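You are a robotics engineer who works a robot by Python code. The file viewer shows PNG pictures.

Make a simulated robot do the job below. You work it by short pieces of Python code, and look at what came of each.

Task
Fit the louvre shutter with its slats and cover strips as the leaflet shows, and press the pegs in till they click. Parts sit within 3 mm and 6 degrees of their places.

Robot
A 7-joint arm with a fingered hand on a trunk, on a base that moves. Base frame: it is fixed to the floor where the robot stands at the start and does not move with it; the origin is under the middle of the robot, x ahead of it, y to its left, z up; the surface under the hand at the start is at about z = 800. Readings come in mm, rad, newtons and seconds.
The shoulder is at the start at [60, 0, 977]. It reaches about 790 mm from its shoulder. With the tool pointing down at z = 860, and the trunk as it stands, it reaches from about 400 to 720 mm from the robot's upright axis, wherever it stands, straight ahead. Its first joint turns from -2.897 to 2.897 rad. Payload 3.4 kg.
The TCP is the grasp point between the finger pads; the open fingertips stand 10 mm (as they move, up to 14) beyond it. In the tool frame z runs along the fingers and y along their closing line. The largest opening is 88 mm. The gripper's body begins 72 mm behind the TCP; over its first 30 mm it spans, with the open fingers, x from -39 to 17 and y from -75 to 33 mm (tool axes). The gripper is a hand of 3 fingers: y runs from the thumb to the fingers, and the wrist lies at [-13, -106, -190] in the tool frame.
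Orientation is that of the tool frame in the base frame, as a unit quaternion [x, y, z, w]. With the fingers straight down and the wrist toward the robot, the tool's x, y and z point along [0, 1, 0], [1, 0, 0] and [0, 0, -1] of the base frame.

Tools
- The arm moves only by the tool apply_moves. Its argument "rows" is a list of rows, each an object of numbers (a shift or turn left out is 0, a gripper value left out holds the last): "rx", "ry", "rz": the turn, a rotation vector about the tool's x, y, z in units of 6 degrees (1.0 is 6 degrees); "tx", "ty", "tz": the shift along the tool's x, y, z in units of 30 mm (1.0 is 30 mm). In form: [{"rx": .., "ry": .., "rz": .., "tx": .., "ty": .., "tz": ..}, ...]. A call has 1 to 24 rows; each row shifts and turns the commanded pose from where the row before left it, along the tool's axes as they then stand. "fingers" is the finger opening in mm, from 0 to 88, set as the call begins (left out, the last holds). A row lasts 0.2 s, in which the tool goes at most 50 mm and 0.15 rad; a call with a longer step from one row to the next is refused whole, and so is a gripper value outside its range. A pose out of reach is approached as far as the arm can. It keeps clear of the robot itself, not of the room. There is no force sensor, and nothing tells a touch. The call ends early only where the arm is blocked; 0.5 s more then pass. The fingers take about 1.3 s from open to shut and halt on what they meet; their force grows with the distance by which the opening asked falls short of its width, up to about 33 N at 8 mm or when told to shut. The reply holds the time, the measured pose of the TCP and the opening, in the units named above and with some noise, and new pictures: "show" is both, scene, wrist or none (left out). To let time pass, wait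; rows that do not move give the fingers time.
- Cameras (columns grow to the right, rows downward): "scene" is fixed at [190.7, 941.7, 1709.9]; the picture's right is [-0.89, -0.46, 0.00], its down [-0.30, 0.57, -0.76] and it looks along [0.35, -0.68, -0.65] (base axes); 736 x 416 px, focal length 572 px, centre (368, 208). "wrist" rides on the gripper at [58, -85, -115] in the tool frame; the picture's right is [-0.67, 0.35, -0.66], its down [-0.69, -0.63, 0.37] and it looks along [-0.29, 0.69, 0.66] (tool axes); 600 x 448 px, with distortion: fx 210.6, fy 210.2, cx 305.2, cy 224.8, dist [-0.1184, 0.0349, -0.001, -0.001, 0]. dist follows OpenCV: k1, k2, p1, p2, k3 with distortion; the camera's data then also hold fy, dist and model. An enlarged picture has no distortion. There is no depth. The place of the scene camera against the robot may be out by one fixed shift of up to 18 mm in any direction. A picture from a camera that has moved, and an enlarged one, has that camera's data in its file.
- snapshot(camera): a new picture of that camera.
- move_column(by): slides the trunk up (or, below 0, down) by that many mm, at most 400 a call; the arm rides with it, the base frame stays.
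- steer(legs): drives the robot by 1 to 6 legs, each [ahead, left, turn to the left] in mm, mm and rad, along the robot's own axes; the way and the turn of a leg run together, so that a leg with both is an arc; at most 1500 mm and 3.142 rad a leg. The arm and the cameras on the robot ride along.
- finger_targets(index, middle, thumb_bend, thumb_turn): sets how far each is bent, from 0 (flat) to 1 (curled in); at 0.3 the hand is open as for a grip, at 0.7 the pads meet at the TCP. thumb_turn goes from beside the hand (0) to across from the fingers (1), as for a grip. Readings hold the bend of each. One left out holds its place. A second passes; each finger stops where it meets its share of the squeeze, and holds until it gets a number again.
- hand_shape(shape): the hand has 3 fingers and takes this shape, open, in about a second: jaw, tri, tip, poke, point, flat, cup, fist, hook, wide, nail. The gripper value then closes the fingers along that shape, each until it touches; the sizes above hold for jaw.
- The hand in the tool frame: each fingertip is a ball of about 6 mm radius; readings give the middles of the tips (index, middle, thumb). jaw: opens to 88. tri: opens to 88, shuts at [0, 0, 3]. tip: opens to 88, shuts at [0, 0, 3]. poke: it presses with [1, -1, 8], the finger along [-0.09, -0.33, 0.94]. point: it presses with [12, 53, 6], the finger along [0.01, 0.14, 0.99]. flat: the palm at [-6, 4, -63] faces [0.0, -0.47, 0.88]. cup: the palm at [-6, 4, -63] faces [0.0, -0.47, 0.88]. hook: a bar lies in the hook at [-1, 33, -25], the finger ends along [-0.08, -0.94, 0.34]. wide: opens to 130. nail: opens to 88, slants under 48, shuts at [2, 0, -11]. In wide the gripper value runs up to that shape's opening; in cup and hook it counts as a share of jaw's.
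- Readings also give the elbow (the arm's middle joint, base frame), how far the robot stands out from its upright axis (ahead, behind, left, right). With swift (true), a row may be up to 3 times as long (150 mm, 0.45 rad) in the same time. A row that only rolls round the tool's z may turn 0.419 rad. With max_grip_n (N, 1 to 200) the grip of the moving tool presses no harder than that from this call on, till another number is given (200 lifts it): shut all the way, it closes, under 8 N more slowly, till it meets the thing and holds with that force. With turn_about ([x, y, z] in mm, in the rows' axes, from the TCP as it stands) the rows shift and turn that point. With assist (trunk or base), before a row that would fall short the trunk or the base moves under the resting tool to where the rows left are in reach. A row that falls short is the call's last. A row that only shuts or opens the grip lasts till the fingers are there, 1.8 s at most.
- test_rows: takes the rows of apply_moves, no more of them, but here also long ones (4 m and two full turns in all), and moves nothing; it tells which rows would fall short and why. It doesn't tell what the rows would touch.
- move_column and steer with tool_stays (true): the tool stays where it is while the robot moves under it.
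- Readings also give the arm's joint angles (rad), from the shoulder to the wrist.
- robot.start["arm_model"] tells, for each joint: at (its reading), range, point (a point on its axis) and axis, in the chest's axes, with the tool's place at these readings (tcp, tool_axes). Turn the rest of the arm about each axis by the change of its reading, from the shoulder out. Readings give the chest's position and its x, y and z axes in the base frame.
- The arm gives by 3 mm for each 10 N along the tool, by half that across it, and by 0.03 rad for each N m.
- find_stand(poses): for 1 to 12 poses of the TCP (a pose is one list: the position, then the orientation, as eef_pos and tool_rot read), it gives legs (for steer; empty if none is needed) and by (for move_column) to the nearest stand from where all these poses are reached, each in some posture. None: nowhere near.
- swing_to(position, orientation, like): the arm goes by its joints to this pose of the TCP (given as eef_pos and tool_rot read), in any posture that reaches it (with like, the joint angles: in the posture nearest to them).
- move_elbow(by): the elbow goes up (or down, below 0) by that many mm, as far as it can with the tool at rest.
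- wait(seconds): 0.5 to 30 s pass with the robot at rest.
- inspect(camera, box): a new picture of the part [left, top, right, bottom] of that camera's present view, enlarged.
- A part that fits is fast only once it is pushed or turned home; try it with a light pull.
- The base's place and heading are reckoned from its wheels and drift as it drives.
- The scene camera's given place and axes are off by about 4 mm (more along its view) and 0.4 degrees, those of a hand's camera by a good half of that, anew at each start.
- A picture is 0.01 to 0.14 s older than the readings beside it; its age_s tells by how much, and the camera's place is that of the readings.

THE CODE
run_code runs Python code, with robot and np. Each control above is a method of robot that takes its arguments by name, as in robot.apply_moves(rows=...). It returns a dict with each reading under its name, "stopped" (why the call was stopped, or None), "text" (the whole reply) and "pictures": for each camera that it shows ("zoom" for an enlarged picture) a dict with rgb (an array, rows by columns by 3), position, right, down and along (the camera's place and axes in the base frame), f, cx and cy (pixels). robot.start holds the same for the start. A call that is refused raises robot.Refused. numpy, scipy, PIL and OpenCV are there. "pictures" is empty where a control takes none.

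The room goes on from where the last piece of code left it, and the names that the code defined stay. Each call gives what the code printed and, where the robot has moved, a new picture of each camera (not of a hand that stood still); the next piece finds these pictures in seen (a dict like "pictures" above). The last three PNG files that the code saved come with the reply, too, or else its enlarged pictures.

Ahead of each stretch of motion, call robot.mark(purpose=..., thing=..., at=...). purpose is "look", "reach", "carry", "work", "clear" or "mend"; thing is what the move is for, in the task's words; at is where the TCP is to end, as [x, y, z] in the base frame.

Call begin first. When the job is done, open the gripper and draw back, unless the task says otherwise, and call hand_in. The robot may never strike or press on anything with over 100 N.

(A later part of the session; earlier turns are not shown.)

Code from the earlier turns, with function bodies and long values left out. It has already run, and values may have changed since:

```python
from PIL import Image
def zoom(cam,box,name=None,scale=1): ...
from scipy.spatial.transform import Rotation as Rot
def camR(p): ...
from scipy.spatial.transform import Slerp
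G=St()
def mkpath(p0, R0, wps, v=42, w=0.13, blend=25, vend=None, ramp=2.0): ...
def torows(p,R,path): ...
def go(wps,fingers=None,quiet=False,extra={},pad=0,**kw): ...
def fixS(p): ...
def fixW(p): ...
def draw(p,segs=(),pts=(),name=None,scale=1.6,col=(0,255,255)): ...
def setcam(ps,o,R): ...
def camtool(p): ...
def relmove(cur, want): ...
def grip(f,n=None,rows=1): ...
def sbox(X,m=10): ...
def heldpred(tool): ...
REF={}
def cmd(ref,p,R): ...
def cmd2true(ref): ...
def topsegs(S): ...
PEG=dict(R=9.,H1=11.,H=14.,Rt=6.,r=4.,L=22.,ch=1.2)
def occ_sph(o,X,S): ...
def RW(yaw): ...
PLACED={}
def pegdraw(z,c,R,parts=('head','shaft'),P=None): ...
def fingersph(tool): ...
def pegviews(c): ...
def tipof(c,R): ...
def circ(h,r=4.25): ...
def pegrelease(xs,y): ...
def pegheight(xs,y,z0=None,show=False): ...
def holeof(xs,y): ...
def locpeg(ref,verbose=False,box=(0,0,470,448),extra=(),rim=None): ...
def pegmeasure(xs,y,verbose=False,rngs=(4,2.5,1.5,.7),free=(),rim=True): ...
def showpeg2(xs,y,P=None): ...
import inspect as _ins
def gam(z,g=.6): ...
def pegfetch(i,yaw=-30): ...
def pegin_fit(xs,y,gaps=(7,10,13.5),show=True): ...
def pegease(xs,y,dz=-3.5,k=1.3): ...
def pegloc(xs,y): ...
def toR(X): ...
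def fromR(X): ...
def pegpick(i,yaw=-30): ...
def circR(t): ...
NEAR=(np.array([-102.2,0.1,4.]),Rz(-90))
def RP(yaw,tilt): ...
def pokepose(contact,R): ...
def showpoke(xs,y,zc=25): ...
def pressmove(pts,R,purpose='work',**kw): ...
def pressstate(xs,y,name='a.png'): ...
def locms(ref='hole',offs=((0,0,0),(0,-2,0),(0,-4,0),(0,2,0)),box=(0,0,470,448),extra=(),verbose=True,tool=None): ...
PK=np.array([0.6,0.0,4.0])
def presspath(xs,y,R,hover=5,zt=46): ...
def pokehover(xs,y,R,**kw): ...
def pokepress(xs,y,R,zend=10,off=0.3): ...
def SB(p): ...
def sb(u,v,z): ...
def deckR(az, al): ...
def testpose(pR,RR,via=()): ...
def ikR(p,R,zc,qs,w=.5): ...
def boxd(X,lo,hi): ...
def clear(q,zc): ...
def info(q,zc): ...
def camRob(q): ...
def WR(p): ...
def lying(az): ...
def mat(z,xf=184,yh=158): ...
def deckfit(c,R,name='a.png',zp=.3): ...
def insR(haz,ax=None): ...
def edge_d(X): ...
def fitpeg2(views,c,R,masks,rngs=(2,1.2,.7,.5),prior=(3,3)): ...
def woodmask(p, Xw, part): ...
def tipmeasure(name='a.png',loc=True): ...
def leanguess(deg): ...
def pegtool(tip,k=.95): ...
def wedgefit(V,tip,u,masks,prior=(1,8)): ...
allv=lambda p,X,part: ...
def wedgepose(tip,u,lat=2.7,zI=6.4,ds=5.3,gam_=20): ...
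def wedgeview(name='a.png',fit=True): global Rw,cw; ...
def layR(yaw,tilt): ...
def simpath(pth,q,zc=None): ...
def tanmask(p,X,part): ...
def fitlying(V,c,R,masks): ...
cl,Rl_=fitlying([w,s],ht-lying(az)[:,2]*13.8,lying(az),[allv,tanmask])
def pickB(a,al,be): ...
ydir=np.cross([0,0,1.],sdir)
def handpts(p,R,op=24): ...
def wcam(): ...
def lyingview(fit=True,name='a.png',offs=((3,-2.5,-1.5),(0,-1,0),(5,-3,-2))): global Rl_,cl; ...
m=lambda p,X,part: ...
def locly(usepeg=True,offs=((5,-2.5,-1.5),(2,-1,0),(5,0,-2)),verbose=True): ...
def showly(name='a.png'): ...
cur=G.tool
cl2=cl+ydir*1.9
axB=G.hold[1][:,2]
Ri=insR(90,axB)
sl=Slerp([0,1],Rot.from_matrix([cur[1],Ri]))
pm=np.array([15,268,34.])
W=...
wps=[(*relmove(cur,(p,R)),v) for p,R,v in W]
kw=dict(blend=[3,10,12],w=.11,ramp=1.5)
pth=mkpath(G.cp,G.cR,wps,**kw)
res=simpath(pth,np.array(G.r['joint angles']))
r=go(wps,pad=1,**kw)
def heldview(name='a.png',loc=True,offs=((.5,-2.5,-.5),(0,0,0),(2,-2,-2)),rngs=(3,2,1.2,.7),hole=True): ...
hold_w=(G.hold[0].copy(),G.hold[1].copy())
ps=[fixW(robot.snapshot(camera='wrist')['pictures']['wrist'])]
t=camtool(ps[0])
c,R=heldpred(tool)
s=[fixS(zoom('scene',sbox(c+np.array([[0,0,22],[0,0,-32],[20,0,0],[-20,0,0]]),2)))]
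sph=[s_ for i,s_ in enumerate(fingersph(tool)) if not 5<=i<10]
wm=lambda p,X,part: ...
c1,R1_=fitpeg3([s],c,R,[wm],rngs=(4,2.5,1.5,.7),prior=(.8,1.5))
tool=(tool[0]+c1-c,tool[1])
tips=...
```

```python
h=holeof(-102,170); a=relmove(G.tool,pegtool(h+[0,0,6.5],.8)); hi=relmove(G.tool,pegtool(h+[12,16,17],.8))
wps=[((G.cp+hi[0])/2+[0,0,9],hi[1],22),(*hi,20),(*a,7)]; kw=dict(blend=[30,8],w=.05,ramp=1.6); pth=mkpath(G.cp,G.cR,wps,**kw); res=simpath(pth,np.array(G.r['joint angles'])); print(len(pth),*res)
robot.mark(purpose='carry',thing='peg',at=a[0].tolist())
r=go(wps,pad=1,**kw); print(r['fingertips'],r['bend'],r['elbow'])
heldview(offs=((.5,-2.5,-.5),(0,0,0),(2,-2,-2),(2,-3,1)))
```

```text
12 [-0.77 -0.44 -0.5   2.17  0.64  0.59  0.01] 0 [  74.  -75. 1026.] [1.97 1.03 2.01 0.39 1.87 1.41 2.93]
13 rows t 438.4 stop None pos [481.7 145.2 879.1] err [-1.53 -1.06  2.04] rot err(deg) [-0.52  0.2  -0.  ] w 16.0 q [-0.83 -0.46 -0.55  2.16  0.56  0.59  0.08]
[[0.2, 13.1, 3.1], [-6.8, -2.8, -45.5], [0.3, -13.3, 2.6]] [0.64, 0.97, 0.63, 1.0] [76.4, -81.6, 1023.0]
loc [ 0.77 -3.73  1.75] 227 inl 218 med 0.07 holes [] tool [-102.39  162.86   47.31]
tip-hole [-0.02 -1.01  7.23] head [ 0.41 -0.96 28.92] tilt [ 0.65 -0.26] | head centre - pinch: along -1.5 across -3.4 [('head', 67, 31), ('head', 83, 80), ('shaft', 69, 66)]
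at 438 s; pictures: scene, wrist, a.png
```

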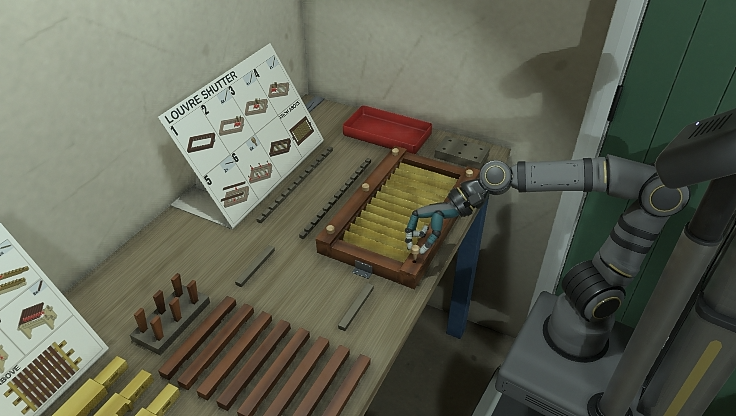

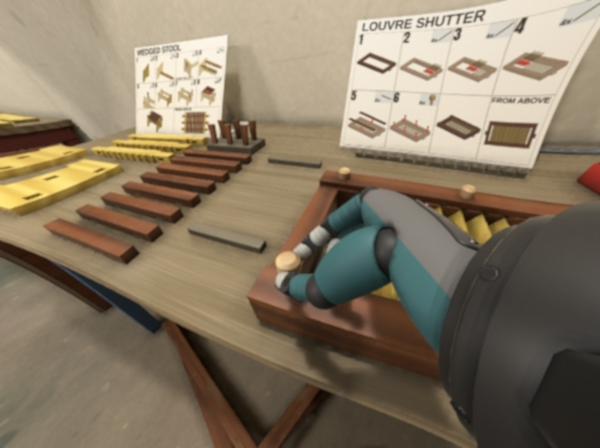

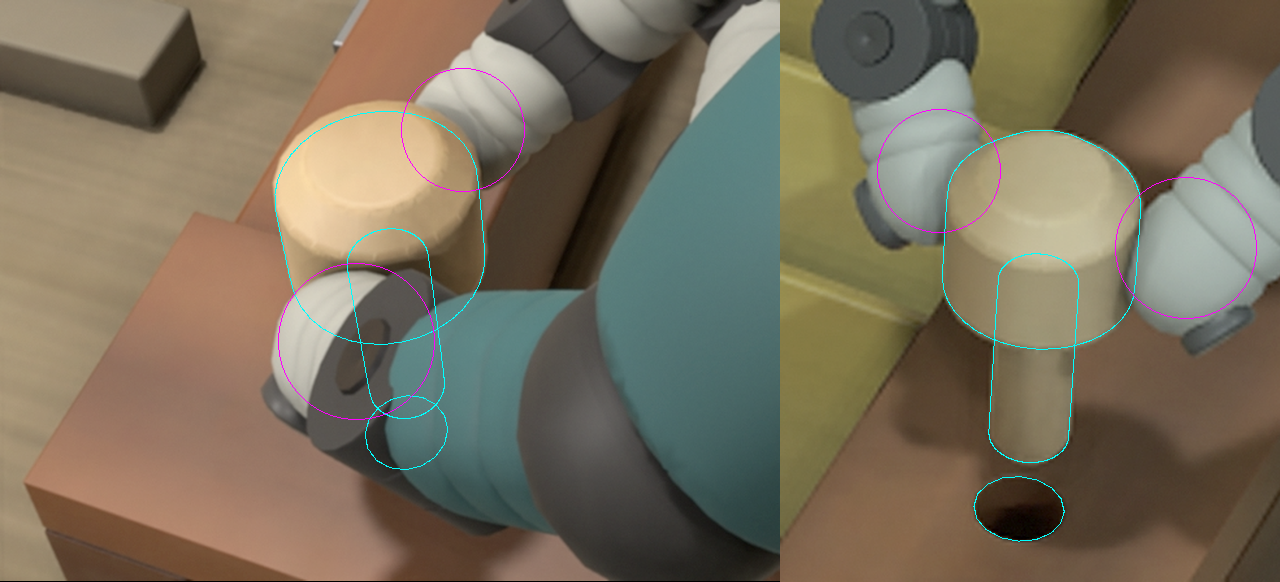

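```python
w=[fixW(zoom('wrist',[235,235,355,325]))]; setcam(w,G.ps[0]['position'],camR(G.ps[0]))
V3=lambda *a: np.array(a,float)
ends=topsegs(NEAR)+[(V3(-80,205,0),V3(80,205,0))]
draw(gam(w[0],.8),ends+pegdraw(w[0],G.c,G.R,parts=('head',)),scale=1.8,name='a.png'); print(NEAR)
s=fixS(zoom('scene',sbox(np.array([[-125,210,0],[-80,210,0],[-80,160,9],[-125,160,9]]),4))); draw(gam(s,.7),ends,scale=1.3,name='b.png')
```

```text
(array([-102.05,    0.12,    4.  ]), array([[-0.,  1.,  0.],
       [-1., -0., -0.],
       [-0.,  0.,  1.]]))
at 438 s; pictures: a.png, b.png
```

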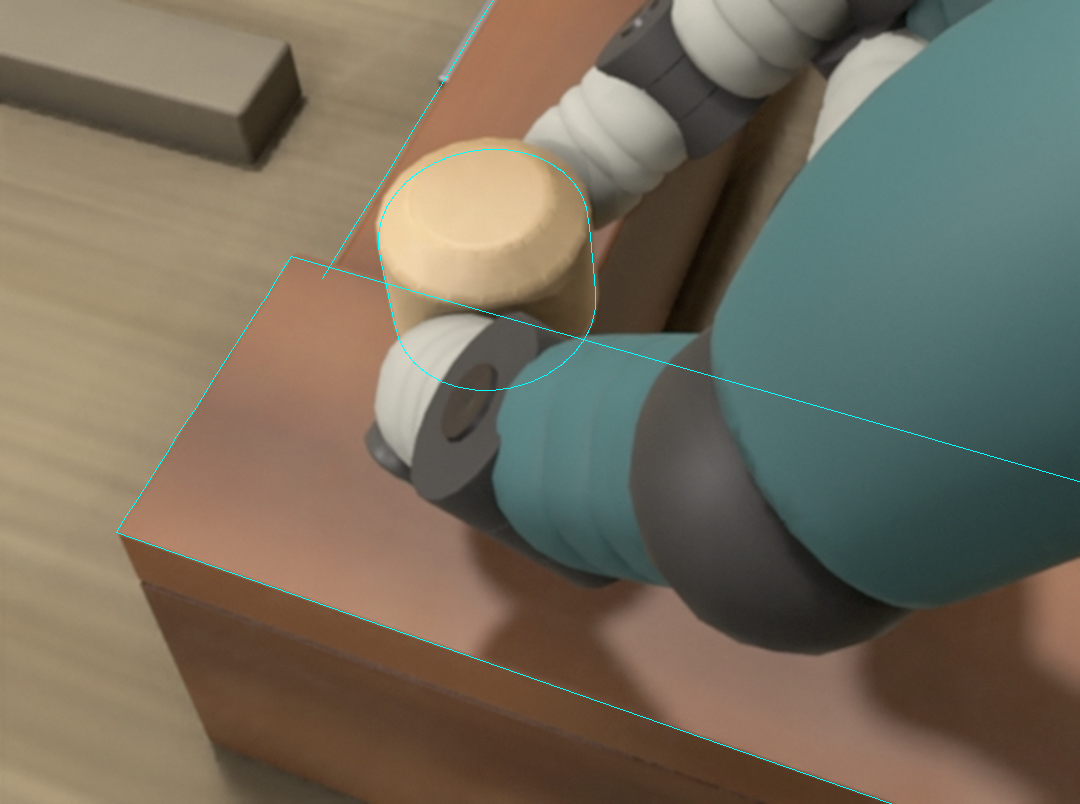

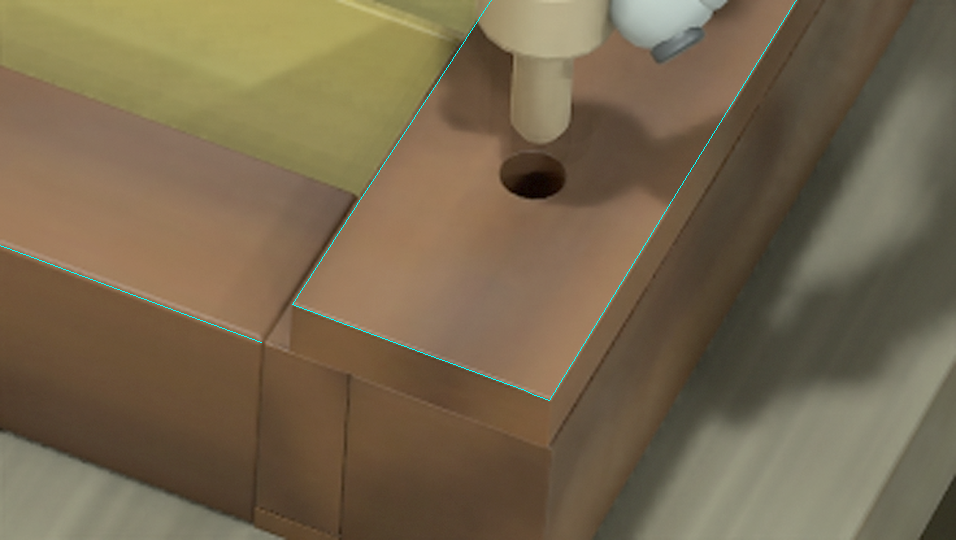

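```python
a=(G.cp+G.RF@[0.1,0.8,-5.9],G.cR); robot.mark(purpose='carry',thing='peg',at=a[0].tolist())
r=go([(*a,3)],ramp=1,pad=1); print(r['fingertips'])
heldview(offs=((.7,-3.5,1),(0,-2,0)),rngs=(2,1.2,.7))
```

```text
4 rows t 439.5 stop None pos [482.7 146.8 873.9] err [-0.63 -0.26  2.74] rot err(deg) [-0.52  0.2  -0.  ] w 16.8 q [-0.84 -0.45 -0.56  2.18  0.58  0.57  0.06]
[[0.2, 13.1, 3.1], [-6.8, -2.8, -45.5], [-0.6, -14.3, 2.5]]
loc [ 1.34 -4.15  0.55] 241 inl 228 med 0.07 holes [] tool [-101.62  163.86   41.37]
tip-hole [ 1.3  -0.74  1.17] head [ 1.17 -0.38 22.87] tilt [-0.84  0.58] | head centre - pinch: along -1.3 across -3.4 [('head', 62, 32), ('head', 87, 83), ('shaft', 62, 62)]
at 440 s; pictures: scene, wrist, a.png
```

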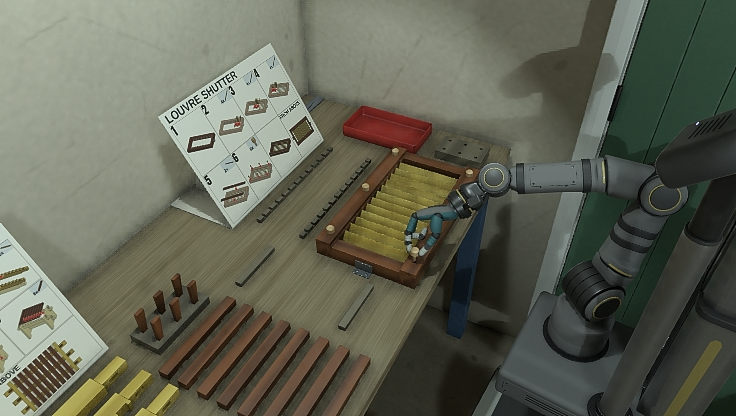

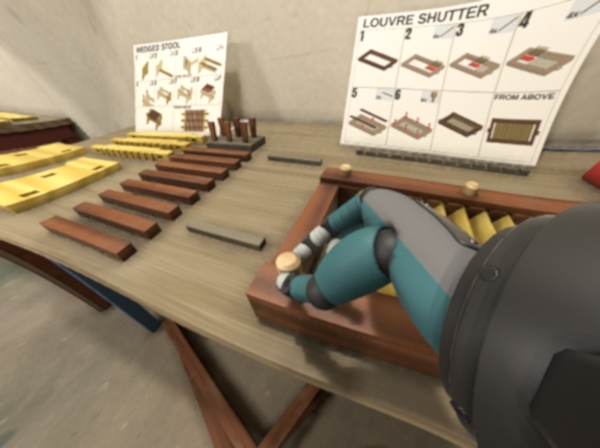

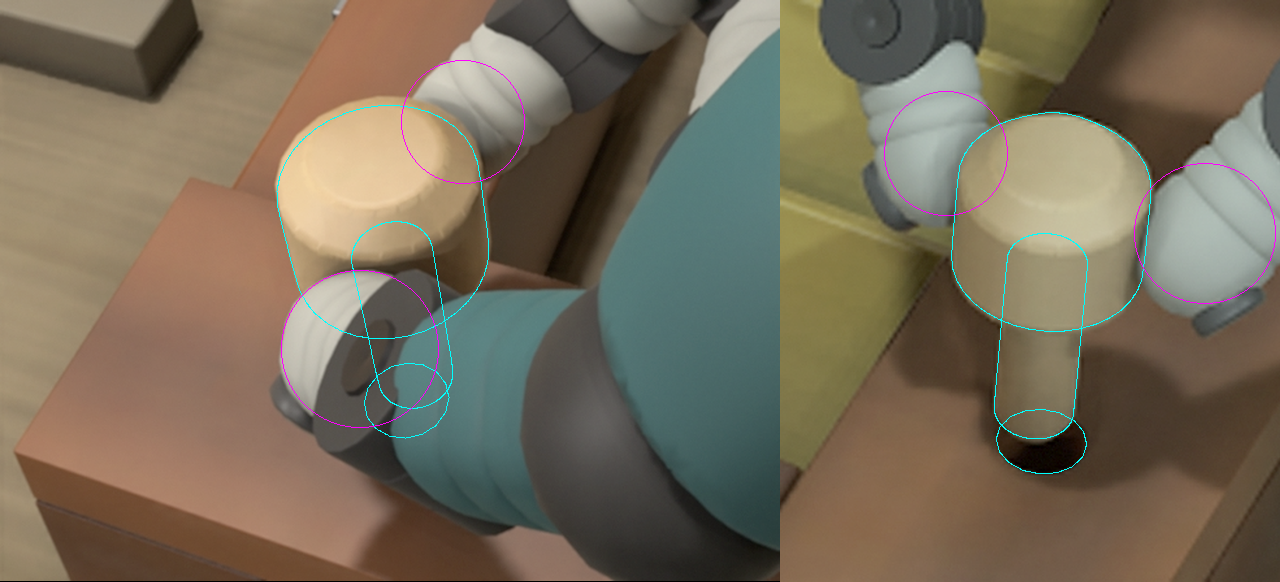

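```python
p0=G.cp.copy(); wps=[(p0+G.RF@[-1.1,.4,-.5],G.cR,1.5),(p0+G.RF@[-1.2,.4,-4.5],G.cR,2),(p0+G.RF@[-1.2,.2,-9.3],G.cR,2.5)]
robot.mark(purpose='carry',thing='peg',at=wps[-1][0].tolist())
r=go(wps,blend=.3,ramp=1); print(r['fingertips'])
heldview(offs=((1,-3.8,.7),(0,-2,0)),rngs=(2.5,1.5,.7))
```

```text
6 rows t 441.6 stop None pos [482.4 147.1 863.8] err [ 0.27 -0.17  1.94] rot err(deg) [-0.52  0.2  -0.  ] w 15.6 q [-0.86 -0.45 -0.58  2.2   0.6   0.55  0.03]
[[0.2, 13.1, 3.1], [-6.8, -2.8, -45.5], [1.1, -13.0, 1.6]]
loc [ 1.78 -4.28  1.59] 254 inl 241 med 0.07 holes [] tool [-102.49  164.45   31.76]
tip-hole [-0.16 -0.71 -6.64] head [ 0.32  1.66 14.94] tilt [0.78 5.88] | head centre - pinch: along -0.0 across -5.1 [('head', 81, 36), ('head', 86, 72), ('shaft', 9, 9)]
at 442 s; pictures: scene, wrist, a.png
```

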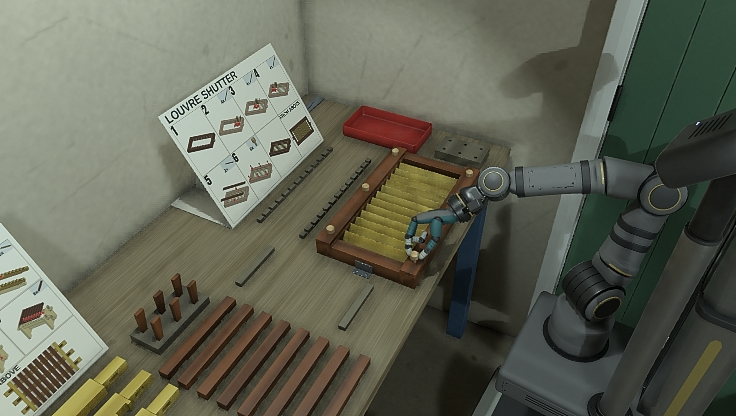

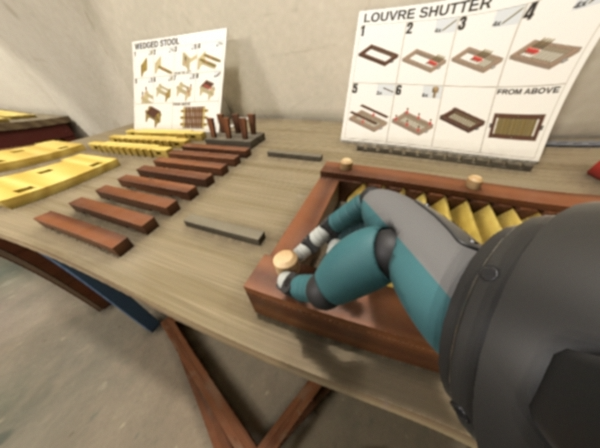

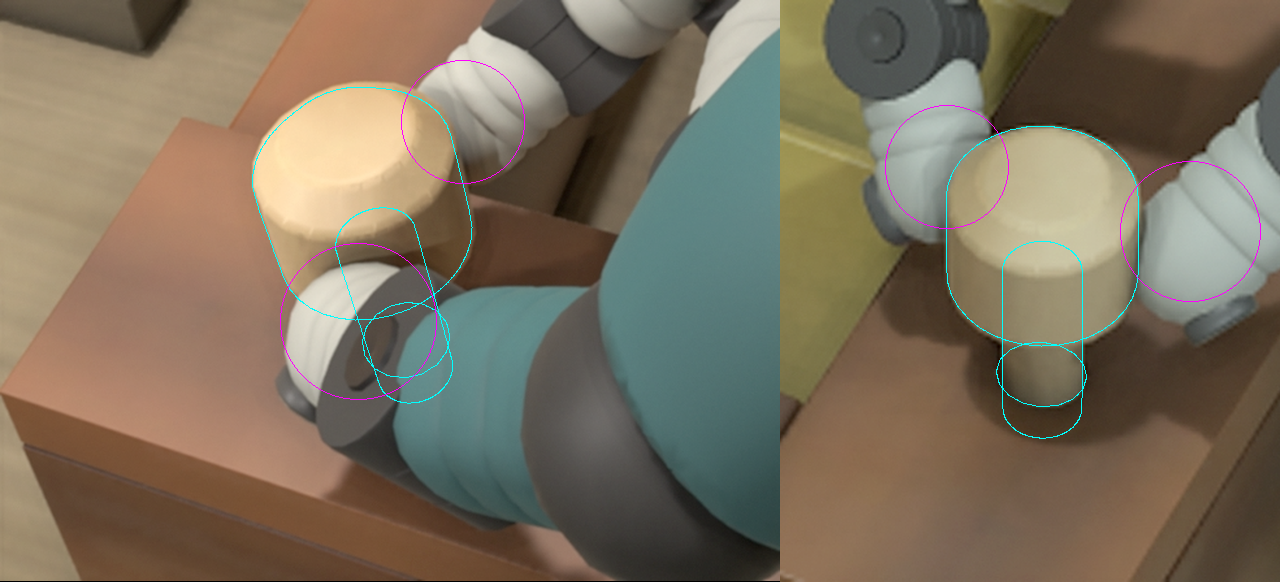

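```python
robot.mark(purpose='clear',thing='peg',at=G.cp.tolist()); grip(30,rows=1); G.open=30
xs,y=-102,170
locms(offs=((1.5,-4,1),(0,-2,0)),extra=[(np.array([xs,y,26.]),np.eye(3),(22,22,30))]); pegin_fit(xs,y,gaps=(9,11,13,15))
```

```text
t 443.0 stop None pos [482.4 147.2 863.5] err [ 0.27 -0.07  1.64] rot err(deg) [-0.52  0.2  -0.  ] w 27.3 q [-0.86 -0.45 -0.58  2.2   0.6   0.55  0.03]
tips [[-0.3, 20.4, 3.9], [-6.3, -4.6, -40.0], [1.0, -22.1, 2.9]] [0.56, 0.93, 0.58, 1.0]
loc [ 1.73 -4.26  1.74] 253 inl 240 med 0.08 holes [] tool [-102.55  164.57   31.62]
9 head [ 0.22  1.83 14.86] tilt [0.38 6.52] tip [ 0.08 -0.63 -6.69] [('head', 108, 58), ('shaft', 9, 9), ('head', 98, 90), ('shaft', 9, 9)]
11 head [ 0.22  1.83 14.86] tilt [0.38 6.53] tip [ 0.08 -0.64 -6.7 ] [('head', 108, 57), ('shaft', 9, 9), ('head', 98, 90), ('shaft', 9, 9)]
13 head [ 0.22  1.83 14.86] tilt [0.39 6.5 ] tip [ 0.07 -0.63 -6.7 ] [('head', 108, 58), ('shaft', 9, 9), ('head', 98, 90), ('shaft', 9, 9)]
15 head [ 0.22  1.84 14.86] tilt [0.37 6.57] tip [ 0.08 -0.65 -6.69] [('head', 108, 58), ('shaft', 9, 9), ('head', 98, 90), ('shaft', 9, 9)]
hold [-0.86  0.84 10.58] tool [-0.55 -5.43 22.62]
at 443 s; pictures: scene, wrist, a.png
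```

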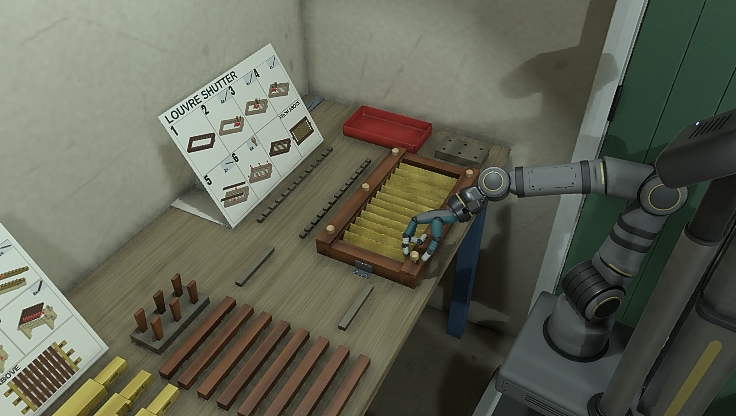

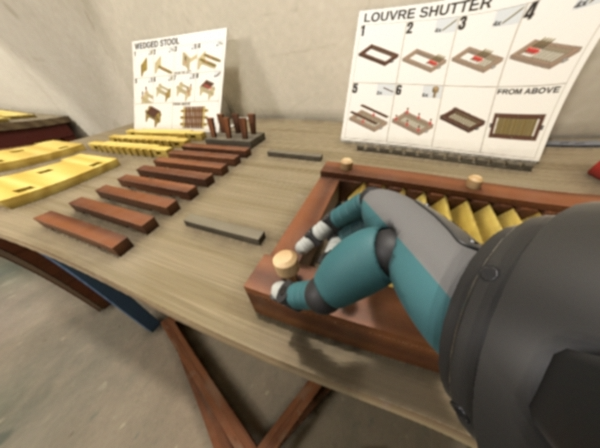

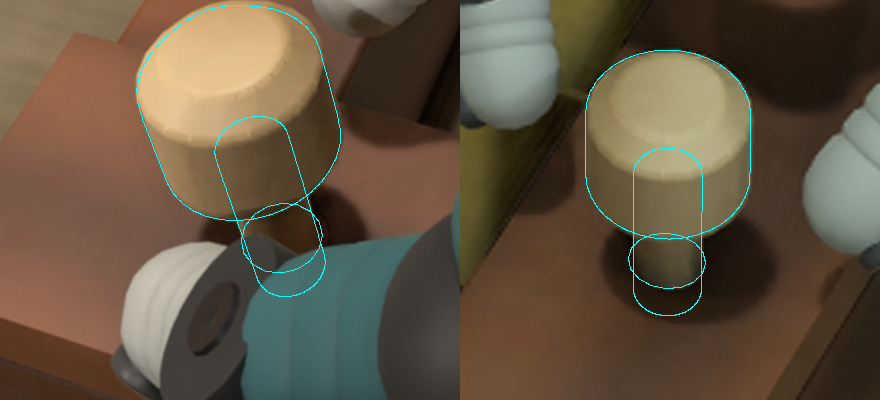

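```python
PLACED[(xs,y)]=np.array([xs,y,G.c[2]]); G.top=G.c+G.R[:,2]*13.8; print(G.top); CL,RL=G.c.copy(),G.R.copy()
Rp=RP(5,11); cur=G.tool; sl=Slerp([0,1],Rot.from_matrix([cur[1],Rp]))
wps=[(*relmove(cur,(cur[0]+[0,-2,24],sl(.15).as_matrix())),10),(*relmove(cur,pokepose(G.top+[0,0,12],Rp)),12)]
kw=dict(blend=6,w=.13,ramp=1.3); pth=mkpath(G.cp,G.cR,wps,**kw); print(len(pth),*simpath(pth,np.array(G.r['joint angles'])))
robot.mark(purpose='reach',thing='peg',at=wps[-1][0].tolist())
r=go(wps,**kw); print(r['elbow'])
r=robot.hand_shape(shape='poke'); G.r=r; print(r['fingertips'],r['bend'])
locms(offs=((1,-3,0),(0,-1,0),(2,-4,1)),extra=[(CL+[0,0,4],np.eye(3),(22,22,30))]); pegin_fit(xs,y,gaps=(13,15),show=False)
c=np.array([xs,y,40.]); V=pegviews(c); tip=G.tool[0]+G.tool[1]@PK; G.top=G.c+G.R[:,2]*13.8; print('tip-top',tip-[0,0,6]-G.top)
A=draw(V[0][0],pegdraw(V[0][0],G.c,G.R),pts=[(tip,5.75)],scale=1.); B=draw(V[1][0],pegdraw(V[1][0],G.c,G.R),pts=[(tip,5.75)],scale=1.).crop((130,0,600,416))
I=Image.new('RGB',(1070,448)); I.paste(A,(0,0)); I.paste(B,(600,0)); I.save('a.png')
```

```text
[-101.69  173.4    37.57]
9 [-0.42 -0.36  0.19  1.96 -0.37  0.78  0.61] 0 [  71.  -22. 1033.] [2.02 1.01 2.01 0.36 2.29 1.23 2.4 ]
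9 rows t 445.2 stop None pos [483.  156.2 890.9] err [0.68 0.78 1.15] rot err(deg) [ 0.06 -0.04  0.03] w 28.8 q [-0.4  -0.36  0.2   1.96 -0.35  0.78  0.59]
[69.9, -23.6, 1031.6]
[[1.3, 1.1, 3.0], [-8.0, -2.6, -37.0], [10.6, 1.8, -29.7]] [0.71, 0.91, 1.0, 0.9]
loc [ 1.24 -1.02 -1.33] 680 inl 620 med 0.09 holes [] tool [-102.57  174.59   57.2 ]
13 head [ 0.    2.27 15.28] tilt [0.37 6.33] tip [-0.14 -0.12 -6.29] [('head', 108, 102), ('shaft', 9, 9), ('head', 89, 81), ('shaft', 10, 10)]
15 head [ 0.    2.28 15.27] tilt [0.38 6.34] tip [-0.14 -0.13 -6.29] [('head', 108, 102), ('shaft', 9, 9), ('head', 89, 79), ('shaft', 10, 10)]
hold [-2.49 -6.14 32.34] tool [-0.57  4.59 48.2 ]
tip-top [0.07 1.48 9.29]
at 447 s; pictures: scene, wrist, a.png
```

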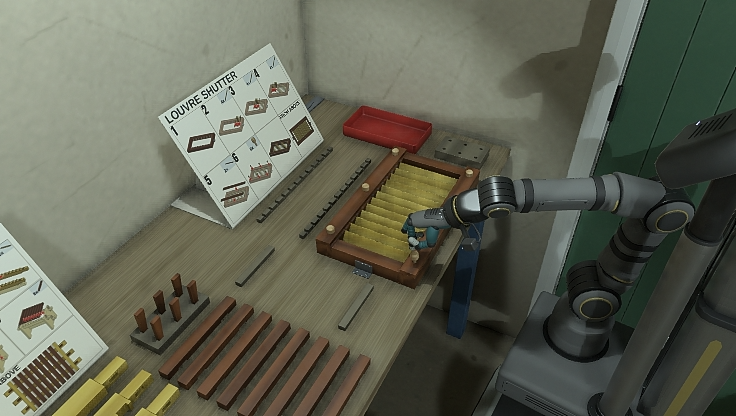

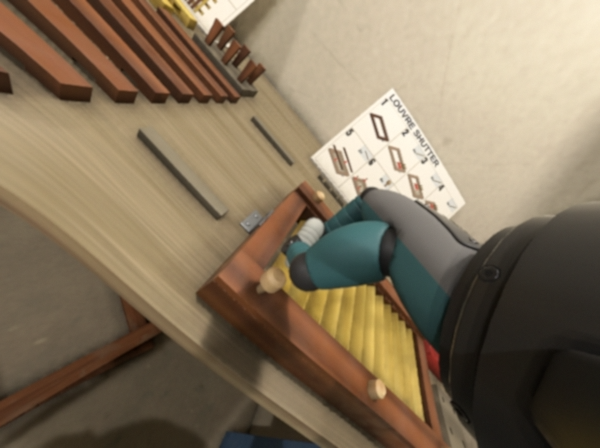

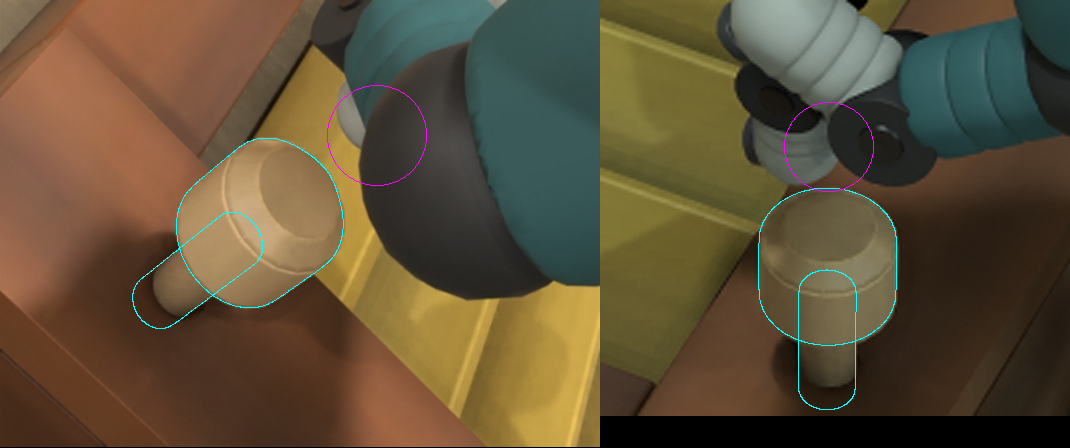

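```python
r=robot.finger_targets(index=0.71,thumb_bend=0.88,thumb_turn=1.0); G.r=r; print(r['fingertips'],r['bend'])
V=pegviews(np.array([xs,y,44.])); tip=G.tool[0]+G.tool[1]@PK
A=draw(V[0][0],pegdraw(V[0][0],G.c,G.R),pts=[(tip,5.75)],scale=1.); B=draw(V[1][0],pegdraw(V[1][0],G.c,G.R),pts=[(tip,5.75)],scale=1.).crop((130,0,600,416))
I=Image.new('RGB',(1070,448)); I.paste(A,(0,0)); I.paste(B,(600,0)); I.save('a.png')
```

```text
[[3.2, 5.5, 2.7], [-7.6, -3.0, -40.3], [5.4, 8.9, -28.8]] [0.7, 0.93, 1.0, 1.0]
at 448 s; pictures: scene, wrist, a.png
```

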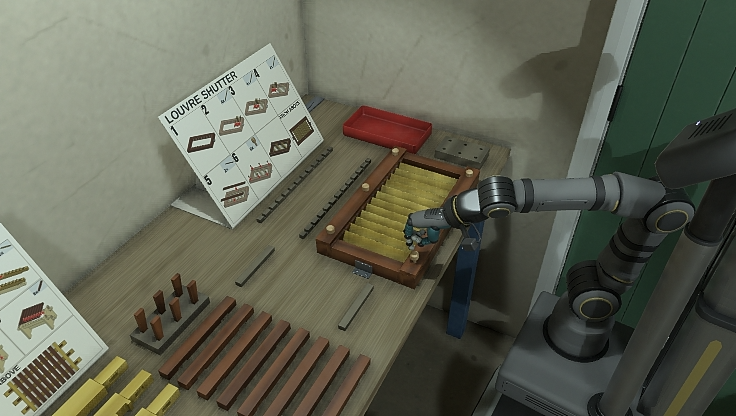

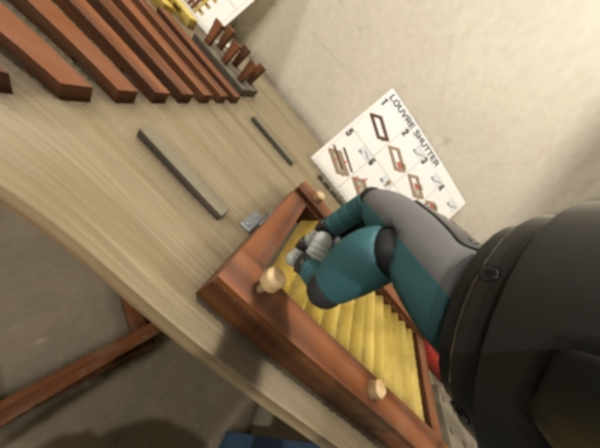

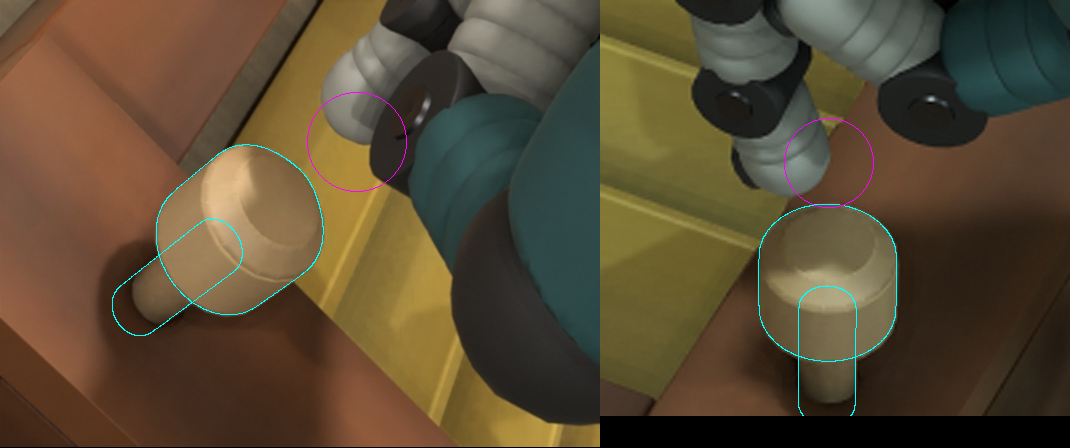

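```python
r=robot.hand_shape(shape='poke'); G.r=r; print(r['fingertips'],r['bend'])
V=pegviews(np.array([xs,y,44.])); tip=G.tool[0]+G.tool[1]@PK
A=draw(V[0][0],pegdraw(V[0][0],G.c,G.R),pts=[(tip,5.75)],scale=1.); B=draw(V[1][0],pegdraw(V[1][0],G.c,G.R),pts=[(tip,5.75)],scale=1.).crop((130,0,600,416))
I=Image.new('RGB',(1070,448)); I.paste(A,(0,0)); I.paste(B,(600,0)); I.save('a.png')
```

```text
[[1.7, -0.8, 2.0], [-7.6, -3.0, -40.3], [5.2, -3.0, -32.1]] [0.71, 0.93, 1.0, 1.0]
at 449 s; pictures: scene, wrist, a.png
```

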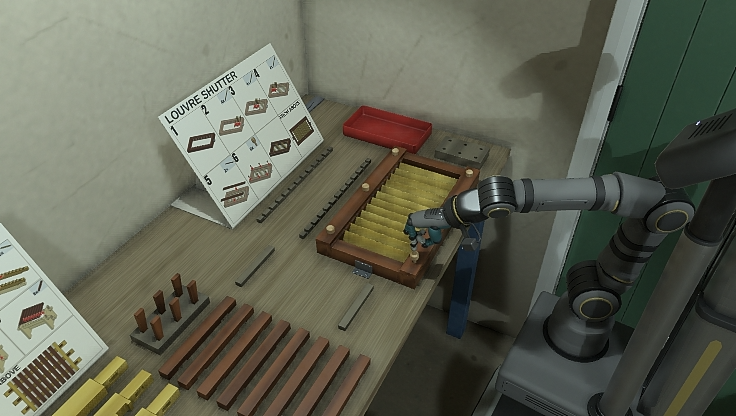

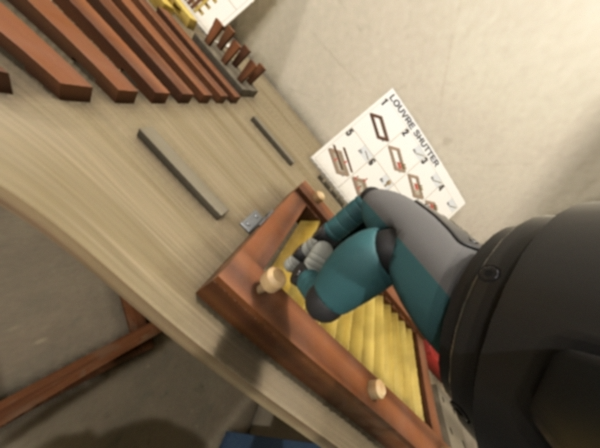

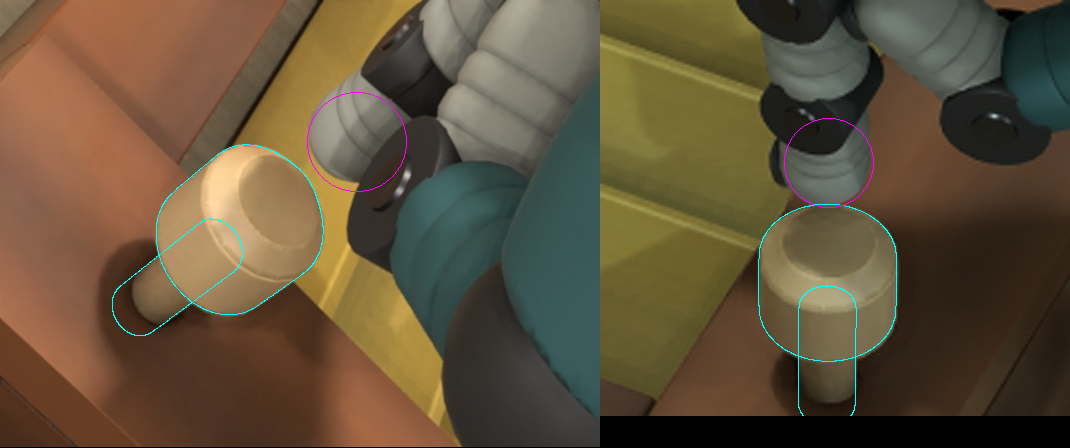

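```python
t=G.top+[-.5,-.6,0]
r=pressmove([(t+[0,0,1.5],5),(t+[0,-.5,-1.2],2),([-102.4,169.6,34.5],1.5),([-102.4,169.4,30],2.2)],Rp,blend=.5)
print('give',np.array(r['eef_pos'])-G.cp,r['fingertips'][0])
locms(offs=((1,-1,-1),(0,-2,0)),extra=[(CL+[0,0,0],np.eye(3),(22,22,36))]); pegin_fit(xs,y,gaps=(7,9,11,13))
```

```text
give [-2.27  0.53  2.03] [1.4, -1.8, 2.2]
loc [ 0.95 -0.5  -1.23] 609 inl 564 med 0.1 holes [] tool [-103.77  169.26   40.61]
7 head [0.24 0.63 9.88] tilt [0.77 2.16] tip [ -0.05  -0.19 -11.8 ] [('head', 74, 71), ('head', 76, 74)]
9 head [0.24 0.63 9.88] tilt [0.75 2.16] tip [ -0.04  -0.19 -11.81] [('head', 74, 71), ('head', 76, 74)]
11 head [0.25 0.62 9.88] tilt [0.71 2.19] tip [ -0.02  -0.21 -11.81] [('head', 74, 71), ('head', 76, 74)]
13 head [0.25 0.62 9.88] tilt [0.71 2.22] tip [ -0.02  -0.22 -11.8 ] [('head', 74, 71), ('head', 76, 74)]
hold [ 1.16 -2.07 21.73] tool [-1.77 -0.74 31.61]
at 451 s; pictures: scene, wrist, a.png
```

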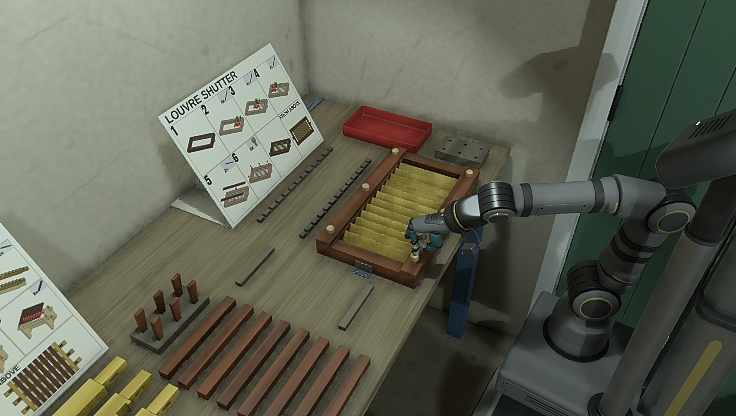

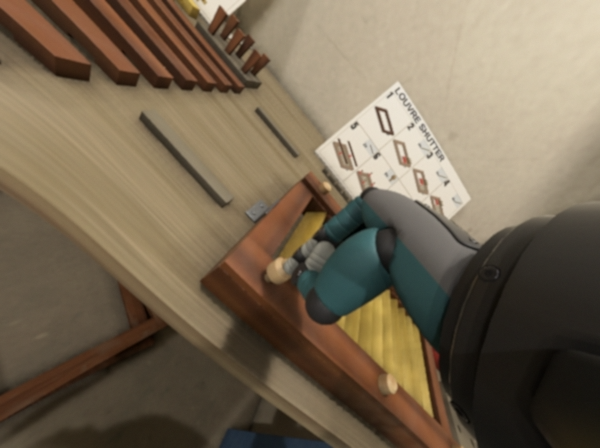

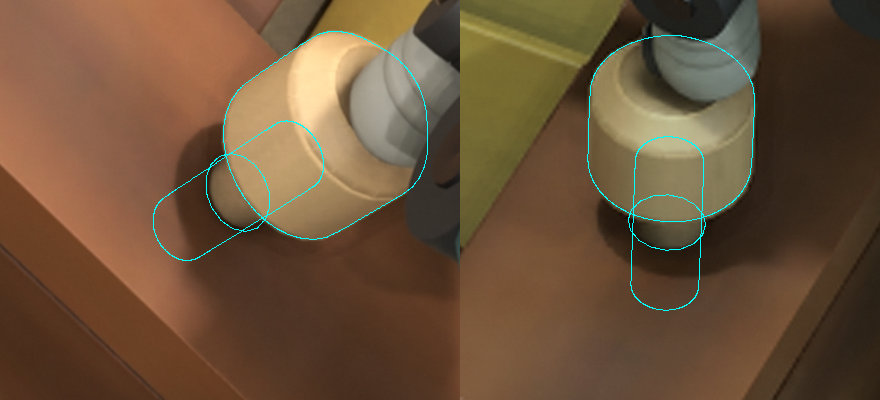

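```python
PLACED[(xs,y)]=np.array([xs,y,18.9])
r=pressmove([([-102,170,32.6],2),([-100.8,170,32.4],2),([-101,170,22],3),([-101,170,10],3.5)],Rp,blend=.5,pad=1)
pressstate(xs,y); PLACED[(xs,y)][2]=10; s,c=pegheight(xs,y)
```

```text
stop None give [ 0.3 -0.1 13.4] tip [1.4, -1.8, 2.2] [0.71, 0.93, 1.0, 1.0]
peg (-102, 170) gap under head 0.30 [0.59 0.02] [('head', 70, 68)]
at 454 s; pictures: scene, wrist, a.png
```

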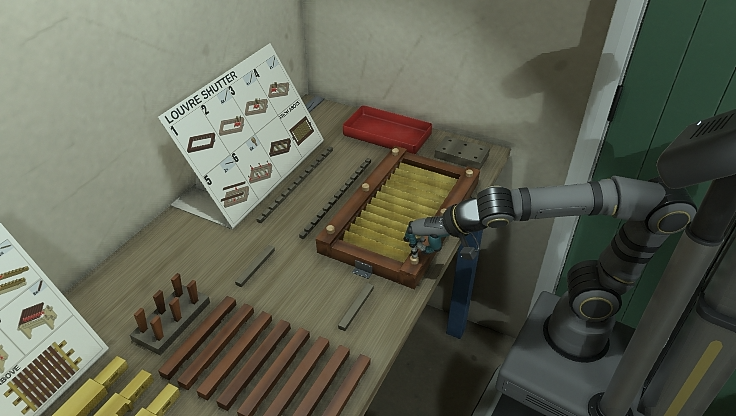

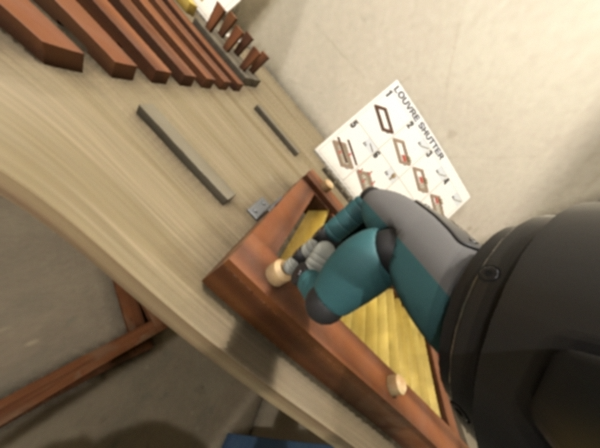

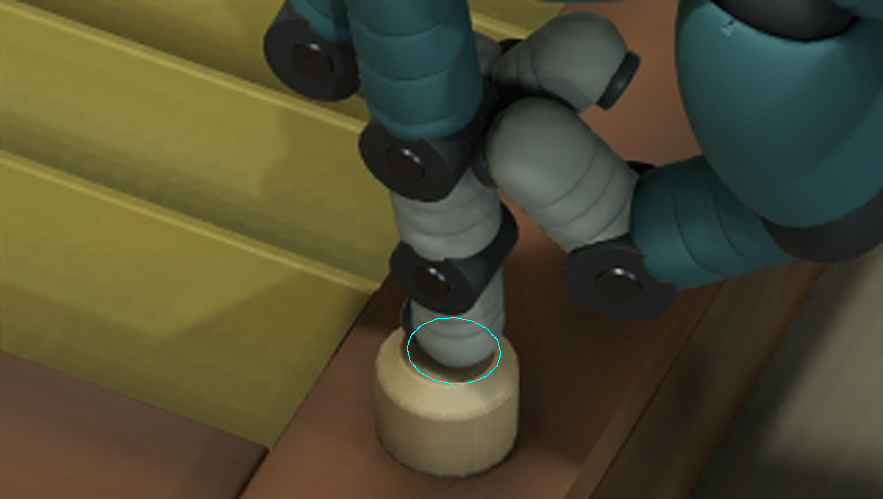

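```python
def headgrip(k,yaw):
    R=RW(yaw); return np.array([k[0],k[1],9+13.3])+R@[1.8,0.3,0],R
p,R=headgrip((-102,170),8); a=cmd('hole',p+[0,0,22],R)
robot.mark(purpose='reach',thing='peg',at=a[0].tolist())
r=go([(G.cp+[0,0,18],G.cR,10),(*a,8)],blend=4,w=.08,ramp=1.2)
r=robot.hand_shape(shape='jaw'); G.r=r; print(r['fingertips'])
pegheight(-102,170,z0=9.5)
ORDER=[((102,170),10),((102,0),0),((102,-170),-10),((-102,-170),-10),((-102,0),0)]
q=np.array(G.r['joint angles']); prev=cmd('hole',p,R)
for k,yaw in ORDER:
    g=cmd('hole',*headgrip(k,yaw)); pth=mkpath(*prev,[(prev[0]+[0,0,22],prev[1]),(g[0]+[0,0,22],g[1]),g],v=35,blend=12); res=simpath(pth,q); q=res[0]; prev=g; print(k,*res)
```

```text
6 rows t 455.5 stop None pos [482.9 153.3 876.1] err [-0.69  1.17 -0.07] rot err(deg) [-0.02  0.03  0.24] w 0.0 q [-0.43 -0.23  0.13  1.82 -0.21  0.94  0.4 ]
[[5.3, 44.0, 4.2], [-9.2, 46.2, 2.9], [-0.1, -47.4, 1.6]]
peg (-102, 170) gap under head 0.67 [0.17 0.04] [('head', 108, 105)]
(102, 170) [-0.33  0.57  0.08  0.9  -0.14  1.03  0.15] 0 [293.  32. 978.] [2.43 1.23 2.43 0.7  2.64 0.94 2.58]
(102, 0) [-0.02  0.45  0.04  1.08  0.    0.96 -0.04] 0 [272. -19. 997.] [2.53 1.48 2.48 0.78 2.72 0.9  2.86]
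(102, -170) [ 0.28  0.62  0.01  0.82  0.12  1.07 -0.21] 0 [297. -74. 969.] [2.59 1.42 2.52 0.69 2.75 0.86 2.79]
(-102, -170) [ 0.42 -0.18 -0.08  1.84  0.3   0.89 -0.54] 0 [ 118.   -6. 1040.] [2.44 1.29 2.49 0.72 2.56 0.9  2.46]
(-102, 0) [ 0.3  -0.39  0.24  2.02  0.23  0.87 -0.23] 0 [  70.   24. 1031.] [2.44 1.08 2.33 0.55 2.57 1.05 2.47]
at 456 s; pictures: scene, wrist, 3629_zoom.png
```

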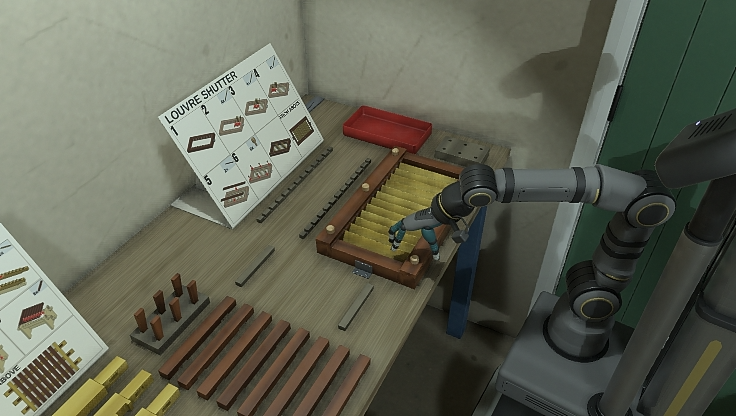

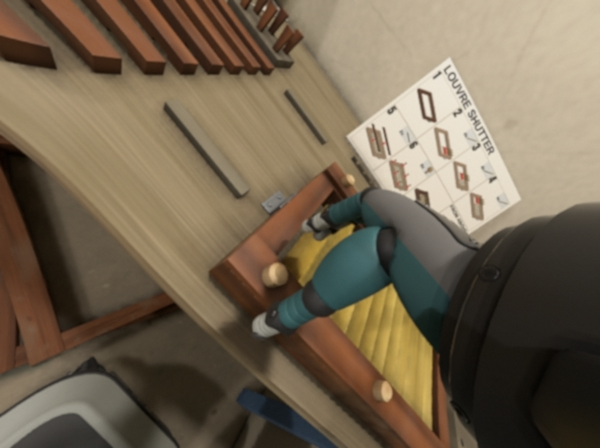

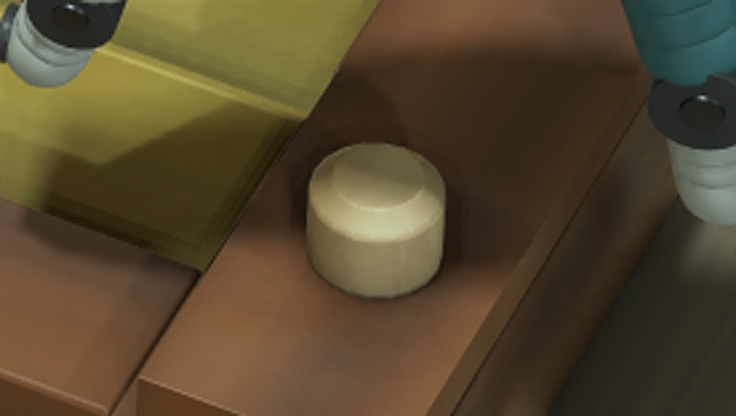

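```python
r1=robot.snapshot(camera='scene'); r2=robot.snapshot(camera='wrist')
from PIL import Image
a=r1['pictures']['scene']['rgb']; b=r2['pictures']['wrist']['rgb']
im=np.zeros((448,736+600,3),np.uint8); im[:416,:736]=a; im[:,736:]=b
Image.fromarray(im).save('a.png')
print(cmd2true('hole'))
print(headgrip((-102,170),8))
```

```text
(array([-101.95,  171.82,   44.3 ]), array([[-0.14,  0.99, -0.  ],
       [ 0.99,  0.14,  0.  ],
       [ 0.  ,  0.  , -1.  ]]))
(array([-101.95,  171.82,   22.3 ]), array([[-0.14,  0.99,  0.  ],
       [ 0.99,  0.14,  0.  ],
       [ 0.  ,  0.  , -1.  ]]))
at 456 s; pictures: a.png
```

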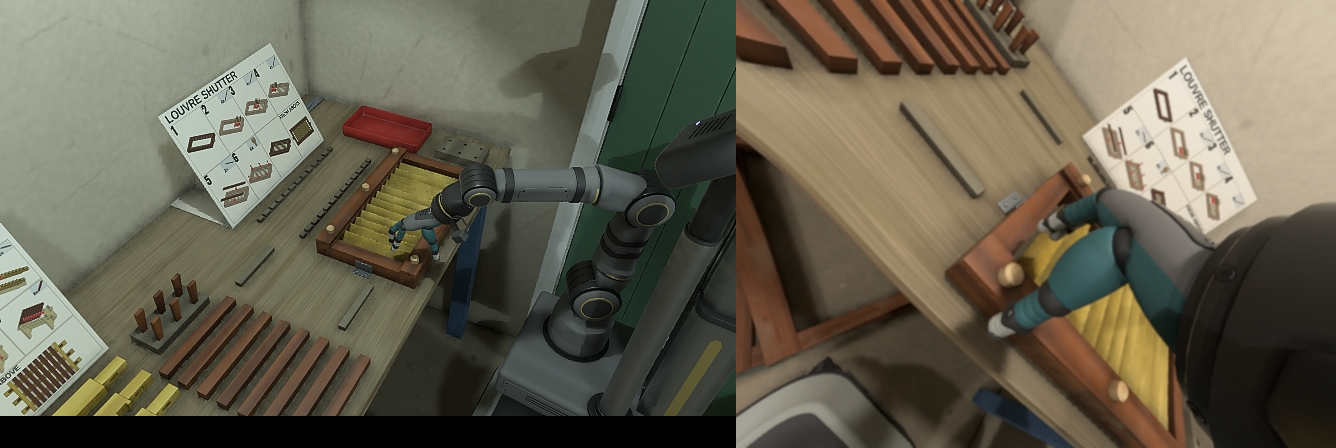

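```python
k=(-102,170); p,R=headgrip(k,8); cp,cR=cmd('hole',p,R)
robot.mark(purpose='reach',thing='peg (light pull check)',at=cp.round().tolist())
go([(cp,cR,12)],fingers=31)
locms(offs=((1,-1,-1),(0,-2.5,0)))
print(G.tool[0]-p)
s_,c_=pegheight(*k,z0=9.5)
Image.fromarray(s_['rgb']).resize((360,int(360*s_['rgb'].shape[0]/s_['rgb'].shape[1]))).save('a.png')
```

```text
4 rows t 457.9 stop None pos [483.3 151.7 855.6] err [-0.29 -0.45  1.43] rot err(deg) [ 0.06 -0.04  0.24] w 34.5 q [-0.43 -0.23  0.13  1.89 -0.22  0.88  0.42]
loc [ 0.74 -1.32 -0.14] 457 inl 419 med 0.1 holes [] tool [-100.5   171.66   21.7 ]
[ 1.45 -0.16 -0.6 ]
peg (-102, 170) gap under head 0.71 [0.15 0.04] [('head', 108, 104)]
at 458 s; pictures: scene, wrist, a.png
```

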